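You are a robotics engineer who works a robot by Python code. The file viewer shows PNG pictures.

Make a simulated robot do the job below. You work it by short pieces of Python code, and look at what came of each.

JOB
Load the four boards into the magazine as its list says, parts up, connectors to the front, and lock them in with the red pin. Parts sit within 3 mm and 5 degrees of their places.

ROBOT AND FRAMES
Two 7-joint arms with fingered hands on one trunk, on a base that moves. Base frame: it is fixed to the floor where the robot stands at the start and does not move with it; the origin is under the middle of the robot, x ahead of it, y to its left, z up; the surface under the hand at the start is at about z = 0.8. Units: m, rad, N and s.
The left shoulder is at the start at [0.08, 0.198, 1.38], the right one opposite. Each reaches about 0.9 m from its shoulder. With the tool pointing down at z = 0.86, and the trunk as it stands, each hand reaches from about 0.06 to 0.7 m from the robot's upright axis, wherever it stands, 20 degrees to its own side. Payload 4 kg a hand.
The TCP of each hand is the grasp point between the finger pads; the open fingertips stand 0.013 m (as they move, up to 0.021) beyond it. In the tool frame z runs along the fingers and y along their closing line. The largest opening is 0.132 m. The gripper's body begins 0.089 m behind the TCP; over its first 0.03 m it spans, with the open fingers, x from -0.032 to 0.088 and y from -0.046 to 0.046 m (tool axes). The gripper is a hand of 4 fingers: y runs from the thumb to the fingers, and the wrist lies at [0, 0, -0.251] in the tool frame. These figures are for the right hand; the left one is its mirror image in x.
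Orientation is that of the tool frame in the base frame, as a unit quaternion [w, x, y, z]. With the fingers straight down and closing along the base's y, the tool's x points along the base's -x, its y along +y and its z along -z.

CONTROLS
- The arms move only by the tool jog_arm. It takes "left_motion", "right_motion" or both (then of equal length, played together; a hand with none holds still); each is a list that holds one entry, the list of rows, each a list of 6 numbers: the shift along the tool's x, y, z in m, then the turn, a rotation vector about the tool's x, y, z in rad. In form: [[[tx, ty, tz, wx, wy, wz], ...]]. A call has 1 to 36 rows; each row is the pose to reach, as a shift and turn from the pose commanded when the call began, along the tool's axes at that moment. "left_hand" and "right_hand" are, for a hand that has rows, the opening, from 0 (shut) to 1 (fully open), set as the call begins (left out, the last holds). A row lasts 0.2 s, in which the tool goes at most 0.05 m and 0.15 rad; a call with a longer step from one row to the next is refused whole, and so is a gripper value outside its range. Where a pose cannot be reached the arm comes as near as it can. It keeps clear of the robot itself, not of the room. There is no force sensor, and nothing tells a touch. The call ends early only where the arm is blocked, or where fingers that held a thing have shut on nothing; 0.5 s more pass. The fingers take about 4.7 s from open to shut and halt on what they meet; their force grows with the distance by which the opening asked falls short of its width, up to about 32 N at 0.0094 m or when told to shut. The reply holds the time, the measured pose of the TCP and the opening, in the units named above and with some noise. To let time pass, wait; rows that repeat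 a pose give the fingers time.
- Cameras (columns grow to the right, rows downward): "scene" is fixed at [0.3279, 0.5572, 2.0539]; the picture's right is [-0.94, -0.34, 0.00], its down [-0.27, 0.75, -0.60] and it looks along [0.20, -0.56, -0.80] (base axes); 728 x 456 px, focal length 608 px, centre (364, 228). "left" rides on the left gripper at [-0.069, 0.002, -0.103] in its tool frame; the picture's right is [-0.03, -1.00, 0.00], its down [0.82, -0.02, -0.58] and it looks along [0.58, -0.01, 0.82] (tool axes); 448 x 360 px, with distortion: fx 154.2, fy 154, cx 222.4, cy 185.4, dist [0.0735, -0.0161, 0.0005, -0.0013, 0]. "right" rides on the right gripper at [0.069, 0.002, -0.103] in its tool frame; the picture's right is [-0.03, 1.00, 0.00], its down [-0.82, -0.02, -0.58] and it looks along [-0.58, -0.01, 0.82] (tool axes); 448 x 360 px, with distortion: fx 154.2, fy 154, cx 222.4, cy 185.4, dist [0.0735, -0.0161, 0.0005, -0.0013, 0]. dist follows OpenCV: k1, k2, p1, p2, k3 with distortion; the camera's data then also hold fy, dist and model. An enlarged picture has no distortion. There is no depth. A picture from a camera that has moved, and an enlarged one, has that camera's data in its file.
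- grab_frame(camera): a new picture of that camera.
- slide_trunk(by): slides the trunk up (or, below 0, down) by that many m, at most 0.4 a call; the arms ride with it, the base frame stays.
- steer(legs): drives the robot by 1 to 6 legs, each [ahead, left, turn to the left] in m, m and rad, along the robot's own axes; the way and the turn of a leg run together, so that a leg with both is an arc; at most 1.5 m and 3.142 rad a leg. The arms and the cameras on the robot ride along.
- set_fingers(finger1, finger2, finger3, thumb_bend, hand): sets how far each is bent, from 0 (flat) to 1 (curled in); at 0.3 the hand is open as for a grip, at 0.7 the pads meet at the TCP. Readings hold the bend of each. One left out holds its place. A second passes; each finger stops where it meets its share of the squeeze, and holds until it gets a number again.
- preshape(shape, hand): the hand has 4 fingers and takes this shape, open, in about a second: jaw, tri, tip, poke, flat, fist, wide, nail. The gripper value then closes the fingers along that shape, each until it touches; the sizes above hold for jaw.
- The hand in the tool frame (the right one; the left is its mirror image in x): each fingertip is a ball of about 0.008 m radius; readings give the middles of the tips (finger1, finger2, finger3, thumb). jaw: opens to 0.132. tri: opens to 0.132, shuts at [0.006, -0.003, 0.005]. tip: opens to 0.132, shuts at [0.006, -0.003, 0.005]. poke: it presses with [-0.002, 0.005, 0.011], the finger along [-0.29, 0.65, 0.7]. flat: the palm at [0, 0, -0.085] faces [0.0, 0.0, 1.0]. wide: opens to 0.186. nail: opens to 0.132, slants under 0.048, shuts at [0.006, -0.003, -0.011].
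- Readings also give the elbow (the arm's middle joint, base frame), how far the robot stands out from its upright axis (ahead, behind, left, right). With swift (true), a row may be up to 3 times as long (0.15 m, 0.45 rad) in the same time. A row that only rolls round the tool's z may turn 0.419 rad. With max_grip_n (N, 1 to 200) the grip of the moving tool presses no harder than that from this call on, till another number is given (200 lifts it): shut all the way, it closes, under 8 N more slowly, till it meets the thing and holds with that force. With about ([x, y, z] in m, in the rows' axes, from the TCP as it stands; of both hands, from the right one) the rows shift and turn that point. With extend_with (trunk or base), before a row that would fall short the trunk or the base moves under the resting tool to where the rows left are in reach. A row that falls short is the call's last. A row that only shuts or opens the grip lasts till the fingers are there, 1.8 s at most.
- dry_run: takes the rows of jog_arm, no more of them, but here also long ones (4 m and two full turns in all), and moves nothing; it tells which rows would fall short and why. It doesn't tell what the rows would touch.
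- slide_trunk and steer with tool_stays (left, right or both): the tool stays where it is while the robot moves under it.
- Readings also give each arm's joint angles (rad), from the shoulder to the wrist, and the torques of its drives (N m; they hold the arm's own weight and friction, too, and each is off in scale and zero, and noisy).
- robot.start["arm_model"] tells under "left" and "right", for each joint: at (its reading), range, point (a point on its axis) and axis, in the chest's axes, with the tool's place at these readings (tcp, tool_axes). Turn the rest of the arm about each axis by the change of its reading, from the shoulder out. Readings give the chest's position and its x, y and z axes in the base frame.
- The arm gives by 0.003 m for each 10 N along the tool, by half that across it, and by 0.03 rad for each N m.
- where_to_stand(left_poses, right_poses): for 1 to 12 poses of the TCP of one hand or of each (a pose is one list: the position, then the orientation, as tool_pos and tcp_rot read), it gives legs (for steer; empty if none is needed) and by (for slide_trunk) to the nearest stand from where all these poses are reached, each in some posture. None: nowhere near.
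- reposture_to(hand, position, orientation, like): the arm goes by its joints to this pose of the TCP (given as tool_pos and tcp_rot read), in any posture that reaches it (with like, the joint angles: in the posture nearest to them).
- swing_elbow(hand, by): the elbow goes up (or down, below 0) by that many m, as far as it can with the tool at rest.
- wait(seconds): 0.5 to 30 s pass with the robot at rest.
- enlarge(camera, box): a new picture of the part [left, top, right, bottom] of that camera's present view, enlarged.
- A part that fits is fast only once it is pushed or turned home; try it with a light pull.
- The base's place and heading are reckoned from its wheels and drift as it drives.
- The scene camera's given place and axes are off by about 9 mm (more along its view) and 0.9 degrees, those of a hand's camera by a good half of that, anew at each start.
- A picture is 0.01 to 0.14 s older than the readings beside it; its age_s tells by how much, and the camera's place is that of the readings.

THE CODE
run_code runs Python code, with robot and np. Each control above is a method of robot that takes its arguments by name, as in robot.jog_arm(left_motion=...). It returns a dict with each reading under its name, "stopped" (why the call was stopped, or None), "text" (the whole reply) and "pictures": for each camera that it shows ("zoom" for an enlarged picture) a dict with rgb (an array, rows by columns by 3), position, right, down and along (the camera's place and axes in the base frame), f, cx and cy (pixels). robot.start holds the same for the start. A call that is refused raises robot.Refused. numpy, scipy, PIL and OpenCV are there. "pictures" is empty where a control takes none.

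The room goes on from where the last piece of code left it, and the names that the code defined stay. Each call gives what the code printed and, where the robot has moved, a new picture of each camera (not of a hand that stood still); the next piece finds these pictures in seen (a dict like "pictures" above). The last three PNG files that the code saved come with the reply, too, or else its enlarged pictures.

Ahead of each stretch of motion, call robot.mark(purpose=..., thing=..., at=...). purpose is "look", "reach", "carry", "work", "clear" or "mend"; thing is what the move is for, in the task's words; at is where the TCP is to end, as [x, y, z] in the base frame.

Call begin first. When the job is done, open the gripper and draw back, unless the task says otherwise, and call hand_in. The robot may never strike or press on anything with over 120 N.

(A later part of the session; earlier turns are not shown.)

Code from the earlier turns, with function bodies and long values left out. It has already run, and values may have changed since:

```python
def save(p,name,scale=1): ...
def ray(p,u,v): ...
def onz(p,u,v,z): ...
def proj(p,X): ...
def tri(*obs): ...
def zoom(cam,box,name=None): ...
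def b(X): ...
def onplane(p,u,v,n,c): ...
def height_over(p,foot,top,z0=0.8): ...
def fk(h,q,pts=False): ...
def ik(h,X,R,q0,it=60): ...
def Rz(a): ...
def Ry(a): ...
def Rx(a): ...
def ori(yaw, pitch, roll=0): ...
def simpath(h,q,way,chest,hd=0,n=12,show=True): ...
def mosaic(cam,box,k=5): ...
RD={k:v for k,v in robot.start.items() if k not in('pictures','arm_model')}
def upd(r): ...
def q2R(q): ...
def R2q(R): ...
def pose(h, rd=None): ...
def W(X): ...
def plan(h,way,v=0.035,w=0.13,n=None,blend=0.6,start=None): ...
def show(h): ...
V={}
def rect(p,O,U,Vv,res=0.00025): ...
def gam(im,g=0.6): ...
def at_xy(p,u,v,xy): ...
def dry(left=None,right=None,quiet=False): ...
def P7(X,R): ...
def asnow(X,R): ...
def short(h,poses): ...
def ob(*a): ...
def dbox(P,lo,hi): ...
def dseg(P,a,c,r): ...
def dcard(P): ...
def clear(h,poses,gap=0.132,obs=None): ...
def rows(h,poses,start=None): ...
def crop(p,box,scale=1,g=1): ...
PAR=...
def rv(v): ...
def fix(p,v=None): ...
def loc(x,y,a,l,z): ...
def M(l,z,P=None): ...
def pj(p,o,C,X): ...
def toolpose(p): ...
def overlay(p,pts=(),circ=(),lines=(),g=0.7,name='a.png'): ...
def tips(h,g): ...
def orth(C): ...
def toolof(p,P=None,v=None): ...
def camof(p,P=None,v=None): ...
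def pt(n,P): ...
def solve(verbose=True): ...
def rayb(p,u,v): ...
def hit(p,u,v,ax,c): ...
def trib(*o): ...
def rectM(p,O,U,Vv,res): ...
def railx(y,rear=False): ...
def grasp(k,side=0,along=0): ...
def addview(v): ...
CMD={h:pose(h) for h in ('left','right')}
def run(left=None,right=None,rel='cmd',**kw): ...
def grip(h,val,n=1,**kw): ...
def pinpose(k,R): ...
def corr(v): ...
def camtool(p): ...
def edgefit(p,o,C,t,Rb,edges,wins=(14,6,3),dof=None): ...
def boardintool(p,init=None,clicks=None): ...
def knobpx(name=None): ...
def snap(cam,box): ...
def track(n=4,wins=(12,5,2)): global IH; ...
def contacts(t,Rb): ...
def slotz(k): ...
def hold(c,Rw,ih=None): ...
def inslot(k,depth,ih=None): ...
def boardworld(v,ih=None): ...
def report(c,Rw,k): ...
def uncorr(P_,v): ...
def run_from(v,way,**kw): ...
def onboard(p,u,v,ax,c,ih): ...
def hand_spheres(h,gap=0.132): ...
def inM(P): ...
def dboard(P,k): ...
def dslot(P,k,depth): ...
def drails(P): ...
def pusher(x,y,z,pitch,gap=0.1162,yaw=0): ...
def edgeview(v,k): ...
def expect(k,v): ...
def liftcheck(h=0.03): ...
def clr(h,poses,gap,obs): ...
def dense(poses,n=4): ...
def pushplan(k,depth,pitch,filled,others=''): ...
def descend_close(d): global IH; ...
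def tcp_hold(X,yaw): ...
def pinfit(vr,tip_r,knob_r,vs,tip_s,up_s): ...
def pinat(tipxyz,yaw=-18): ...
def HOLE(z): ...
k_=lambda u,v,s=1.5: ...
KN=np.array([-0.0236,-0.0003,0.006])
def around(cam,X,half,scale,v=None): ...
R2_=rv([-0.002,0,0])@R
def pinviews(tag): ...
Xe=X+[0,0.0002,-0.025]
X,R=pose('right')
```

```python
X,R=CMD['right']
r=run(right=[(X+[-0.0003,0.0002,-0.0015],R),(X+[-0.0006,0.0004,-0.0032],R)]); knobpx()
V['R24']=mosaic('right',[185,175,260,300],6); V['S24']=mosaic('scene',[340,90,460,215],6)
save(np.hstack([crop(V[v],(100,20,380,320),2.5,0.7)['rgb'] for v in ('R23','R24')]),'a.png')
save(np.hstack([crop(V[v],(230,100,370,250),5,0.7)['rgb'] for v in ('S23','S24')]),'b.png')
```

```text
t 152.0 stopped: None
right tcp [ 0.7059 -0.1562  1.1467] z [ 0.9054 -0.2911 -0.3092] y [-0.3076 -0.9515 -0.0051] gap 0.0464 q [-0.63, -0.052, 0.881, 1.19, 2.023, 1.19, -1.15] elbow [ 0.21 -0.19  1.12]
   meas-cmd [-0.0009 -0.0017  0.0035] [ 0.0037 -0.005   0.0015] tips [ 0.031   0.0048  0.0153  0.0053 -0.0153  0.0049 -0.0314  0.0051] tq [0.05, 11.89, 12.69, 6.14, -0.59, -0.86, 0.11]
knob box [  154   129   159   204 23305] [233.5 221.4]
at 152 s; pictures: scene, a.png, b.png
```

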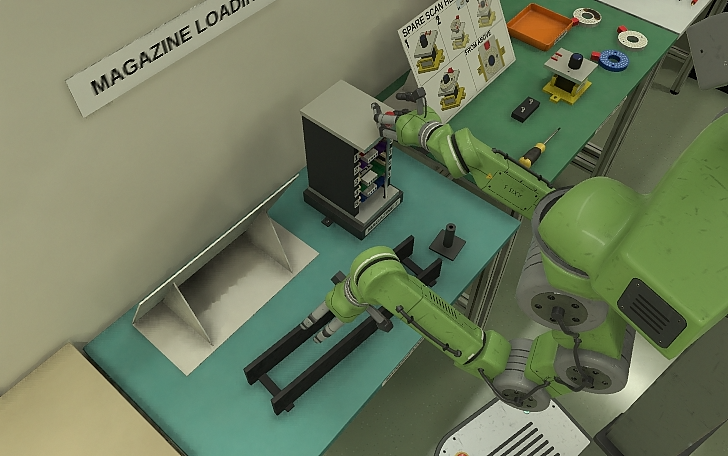

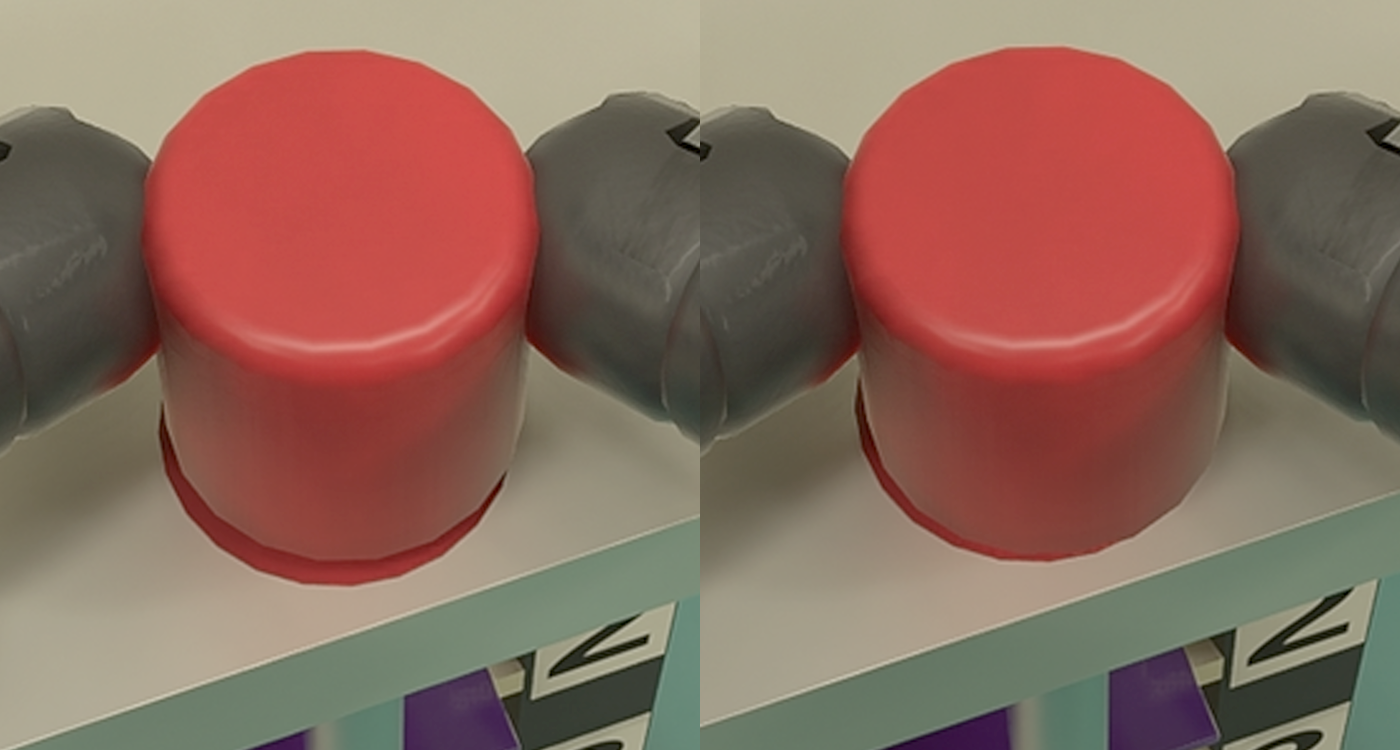

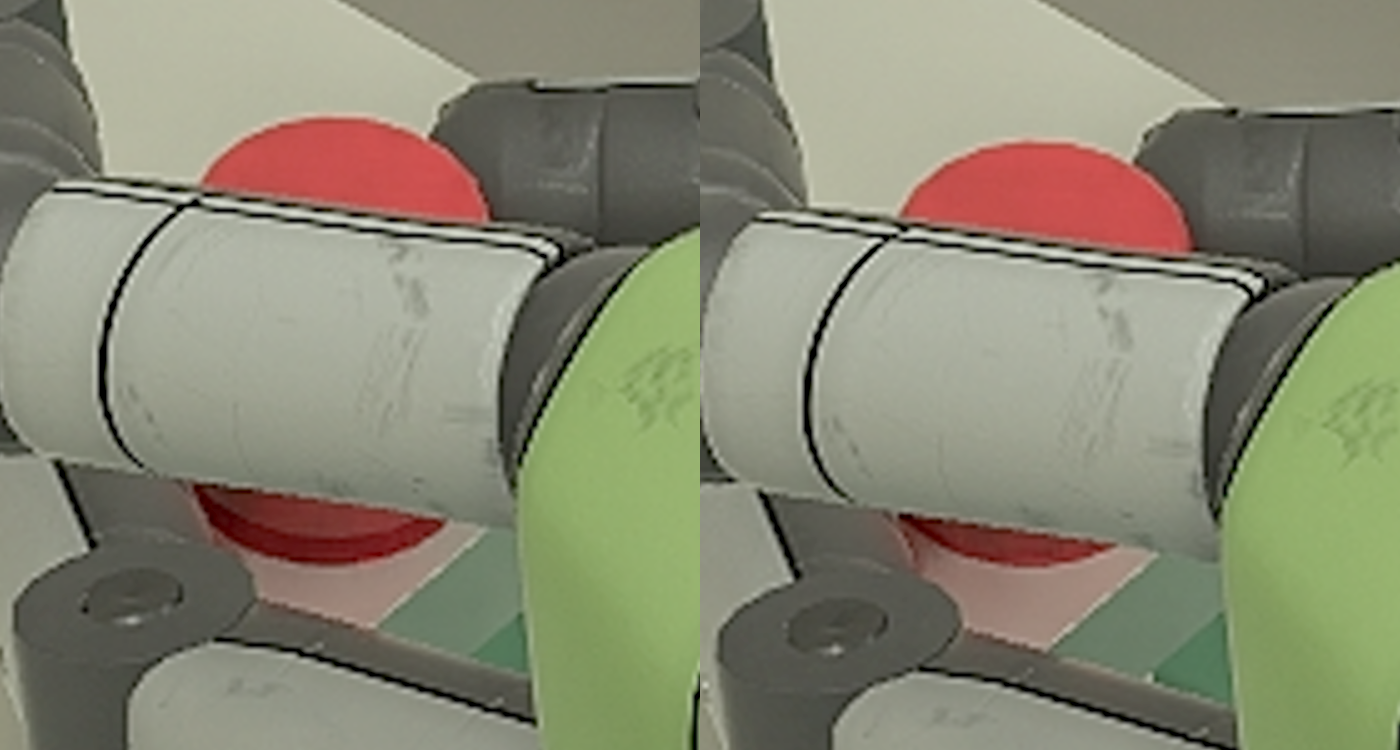

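```python
X,R=CMD['right']; Xe=X-0.15*R[:,2]+[0,-0.05,0]
robot.mark(purpose='clear',thing='red pin',at=W(Xe))
r=grip('right',0.5,n=1); t_=np.array(RD['right_fingertips']); assert min(abs(t_[1,1]),abs(t_[2,1]))>0.024
r=run(right=plan('right',[(X-0.04*R[:,2],R,0.018),(Xe,R,0.03)],start=CMD['right'],blend=0.6))
V['S25']=mosaic('scene',[295,70,440,245],5); V['R25']=mosaic('right',[120,70,260,270],5)
save(gam(V['S25']['rgb'],0.7),'a.png',1.4); save(gam(V['R25']['rgb'],0.7),'b.png',1.2); save(np.vstack([edgeview('S25',k) for k in (1,2,4,5)]),'c.png')
```

```text
t 153.5 stopped: None
right tcp [ 0.7065 -0.1564  1.1444] z [ 0.9048 -0.2914 -0.3106] y [-0.308  -0.9514 -0.0045] gap 0.0658 q [-0.63, -0.054, 0.881, 1.19, 2.023, 1.19, -1.148] elbow [ 0.21 -0.19  1.12]
   meas-cmd [-0.0003 -0.0019  0.0012] [ 0.0036 -0.0033  0.0011] tips [ 0.041   0.0052  0.0404  0.0052 -0.0399  0.0058 -0.0414  0.0047] tq [-0.17, 12.41, 12.87, 6.27, -0.64, -1.01, 0.12]
t 156.3 stopped: None
right tcp [ 0.5694 -0.1614  1.1907] z [ 0.9043 -0.2924 -0.311 ] y [-0.3094 -0.9509 -0.0056] gap 0.0657 q [-0.778, -0.511, 1.105, 1.625, 1.873, 1.475, -1.314] elbow [ 0.11 -0.22  1.12]
   meas-cmd [-0.002  -0.0008  0.0006] [ 0.0048 -0.0033 -0.0005] tips [ 0.041   0.0052  0.0404  0.0052 -0.0399  0.0058 -0.0414  0.0047] tq [-0.43, 6.65, 10.86, 5.37, -0.71, -1.01, 0.09]
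at 156 s; pictures: scene, right, a.png, b.png, c.png
```

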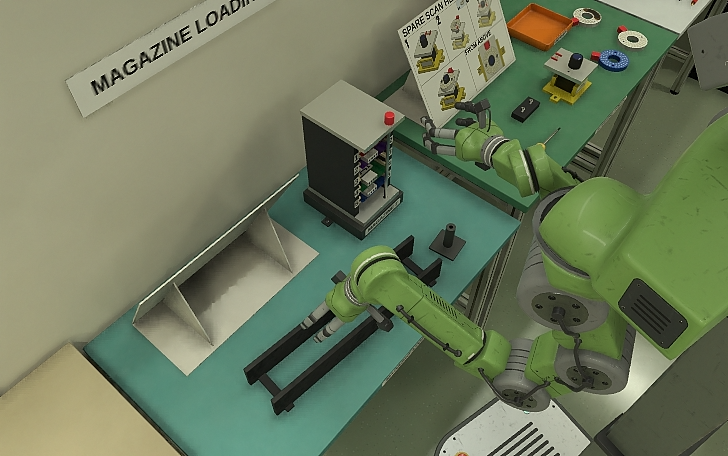

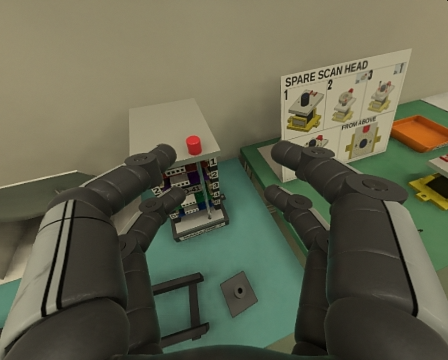

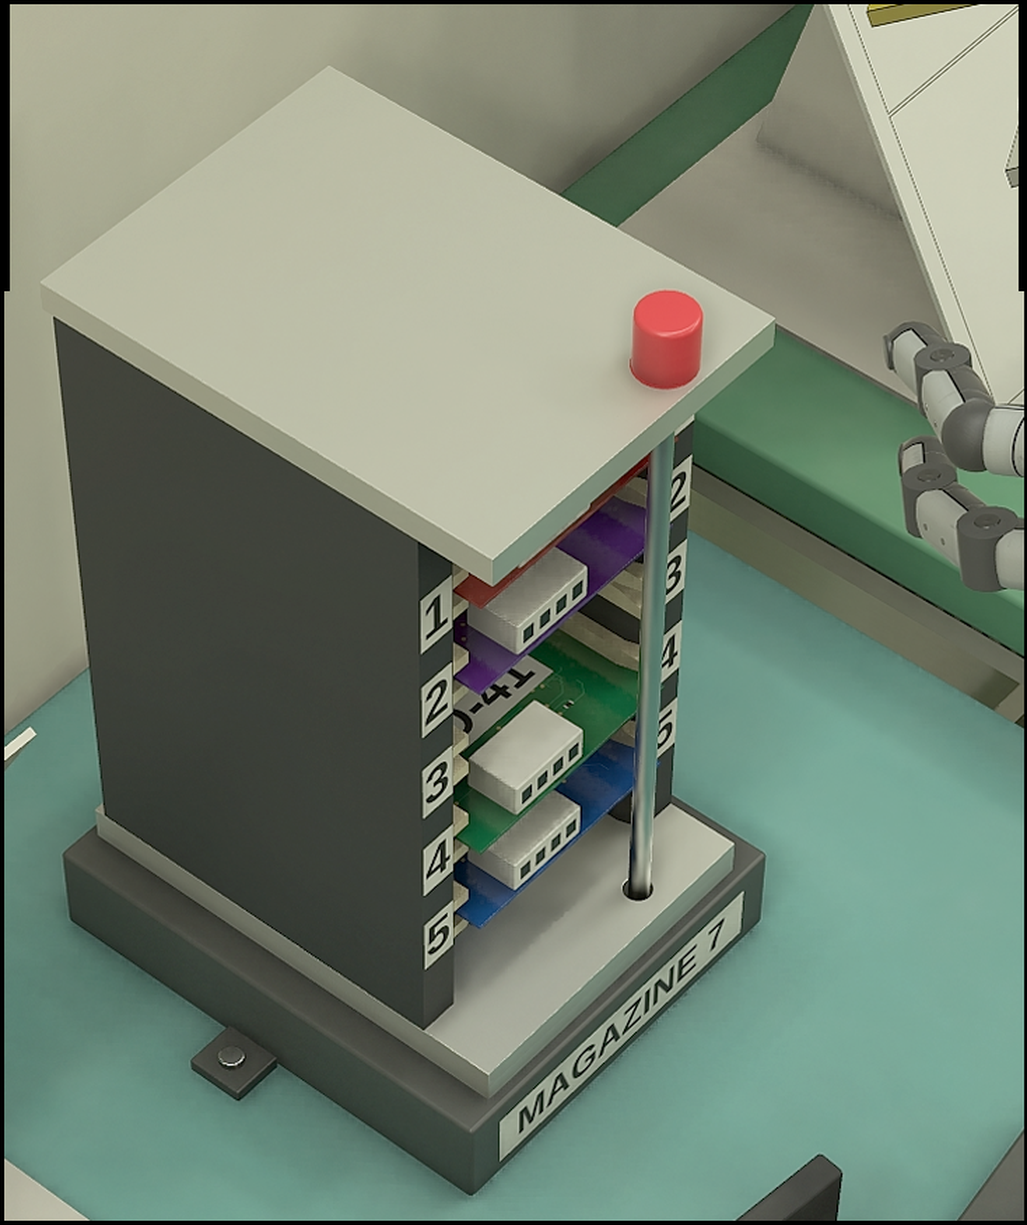

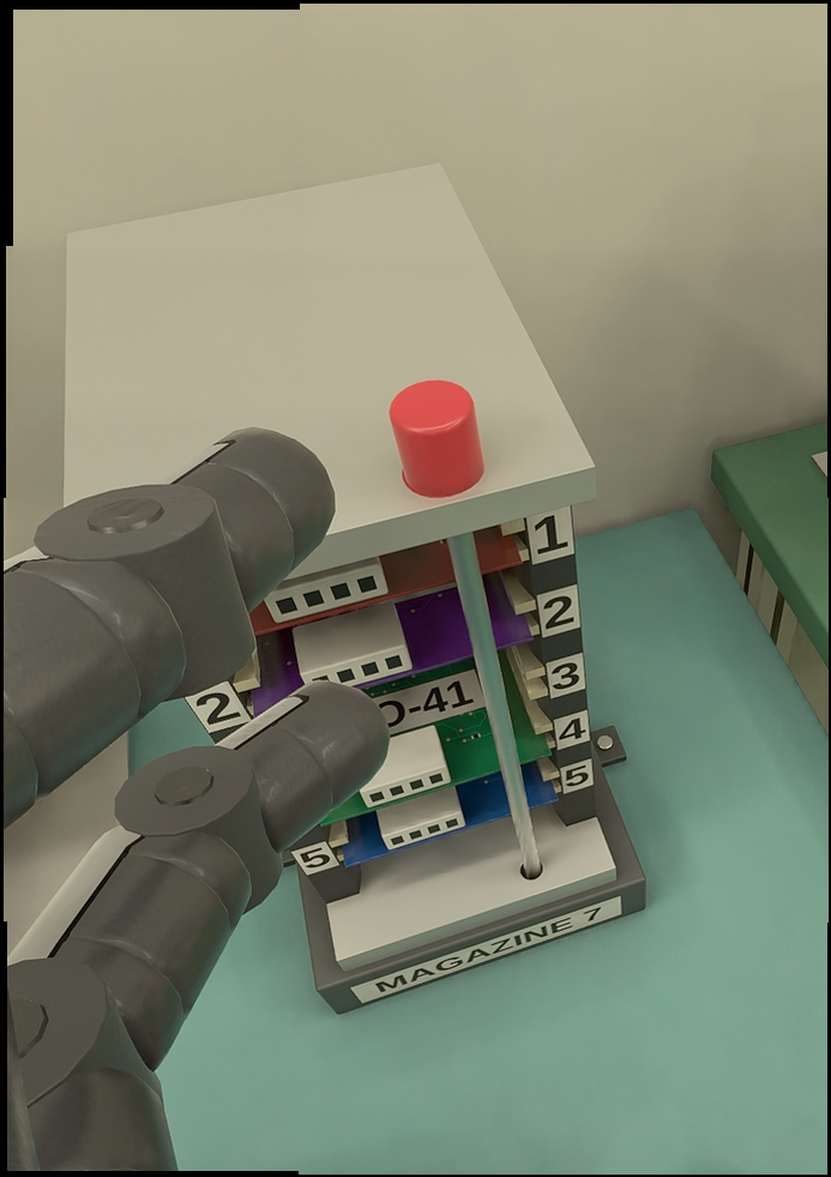

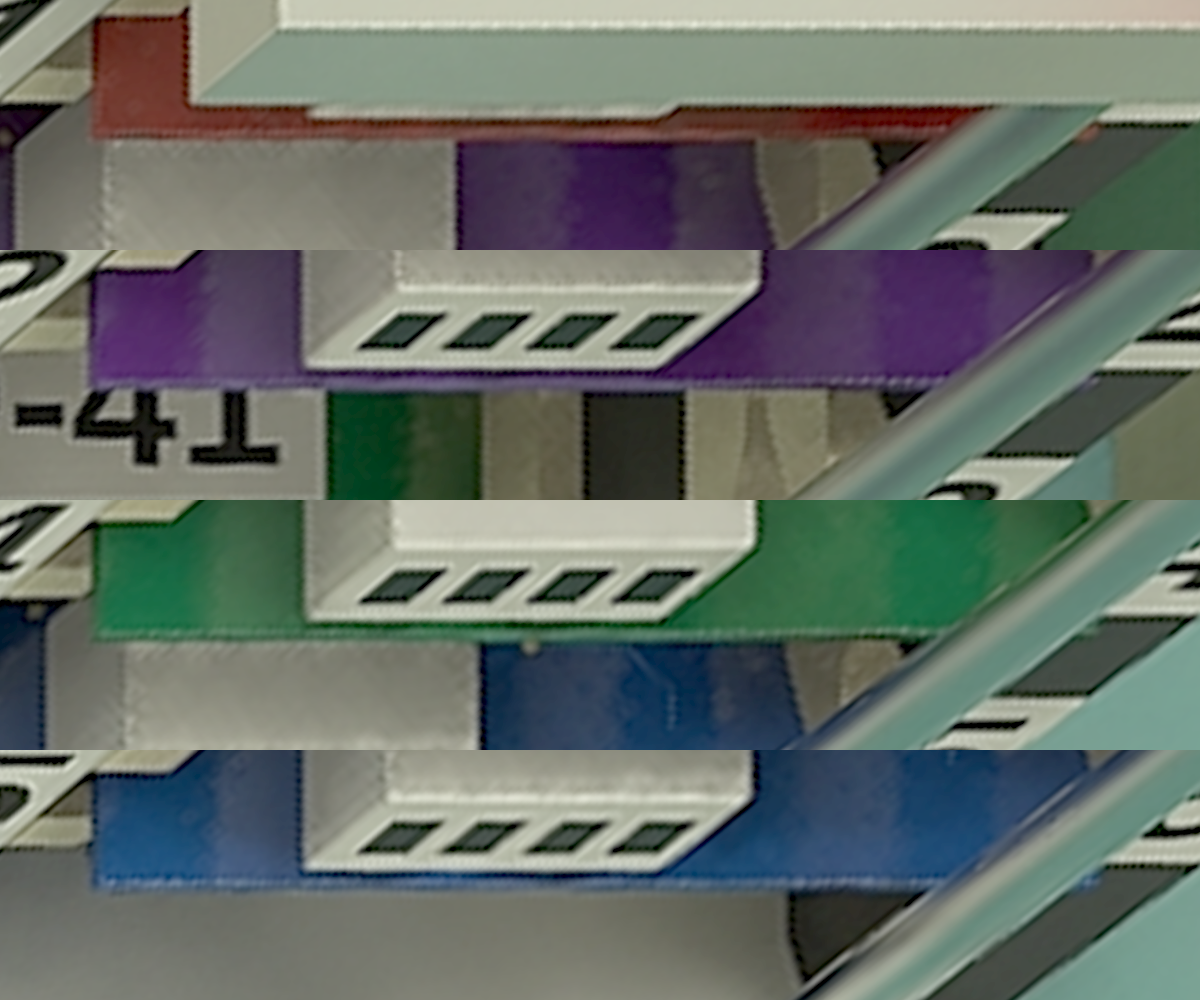

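Request:
hand_in()

```text
Handed in.
```

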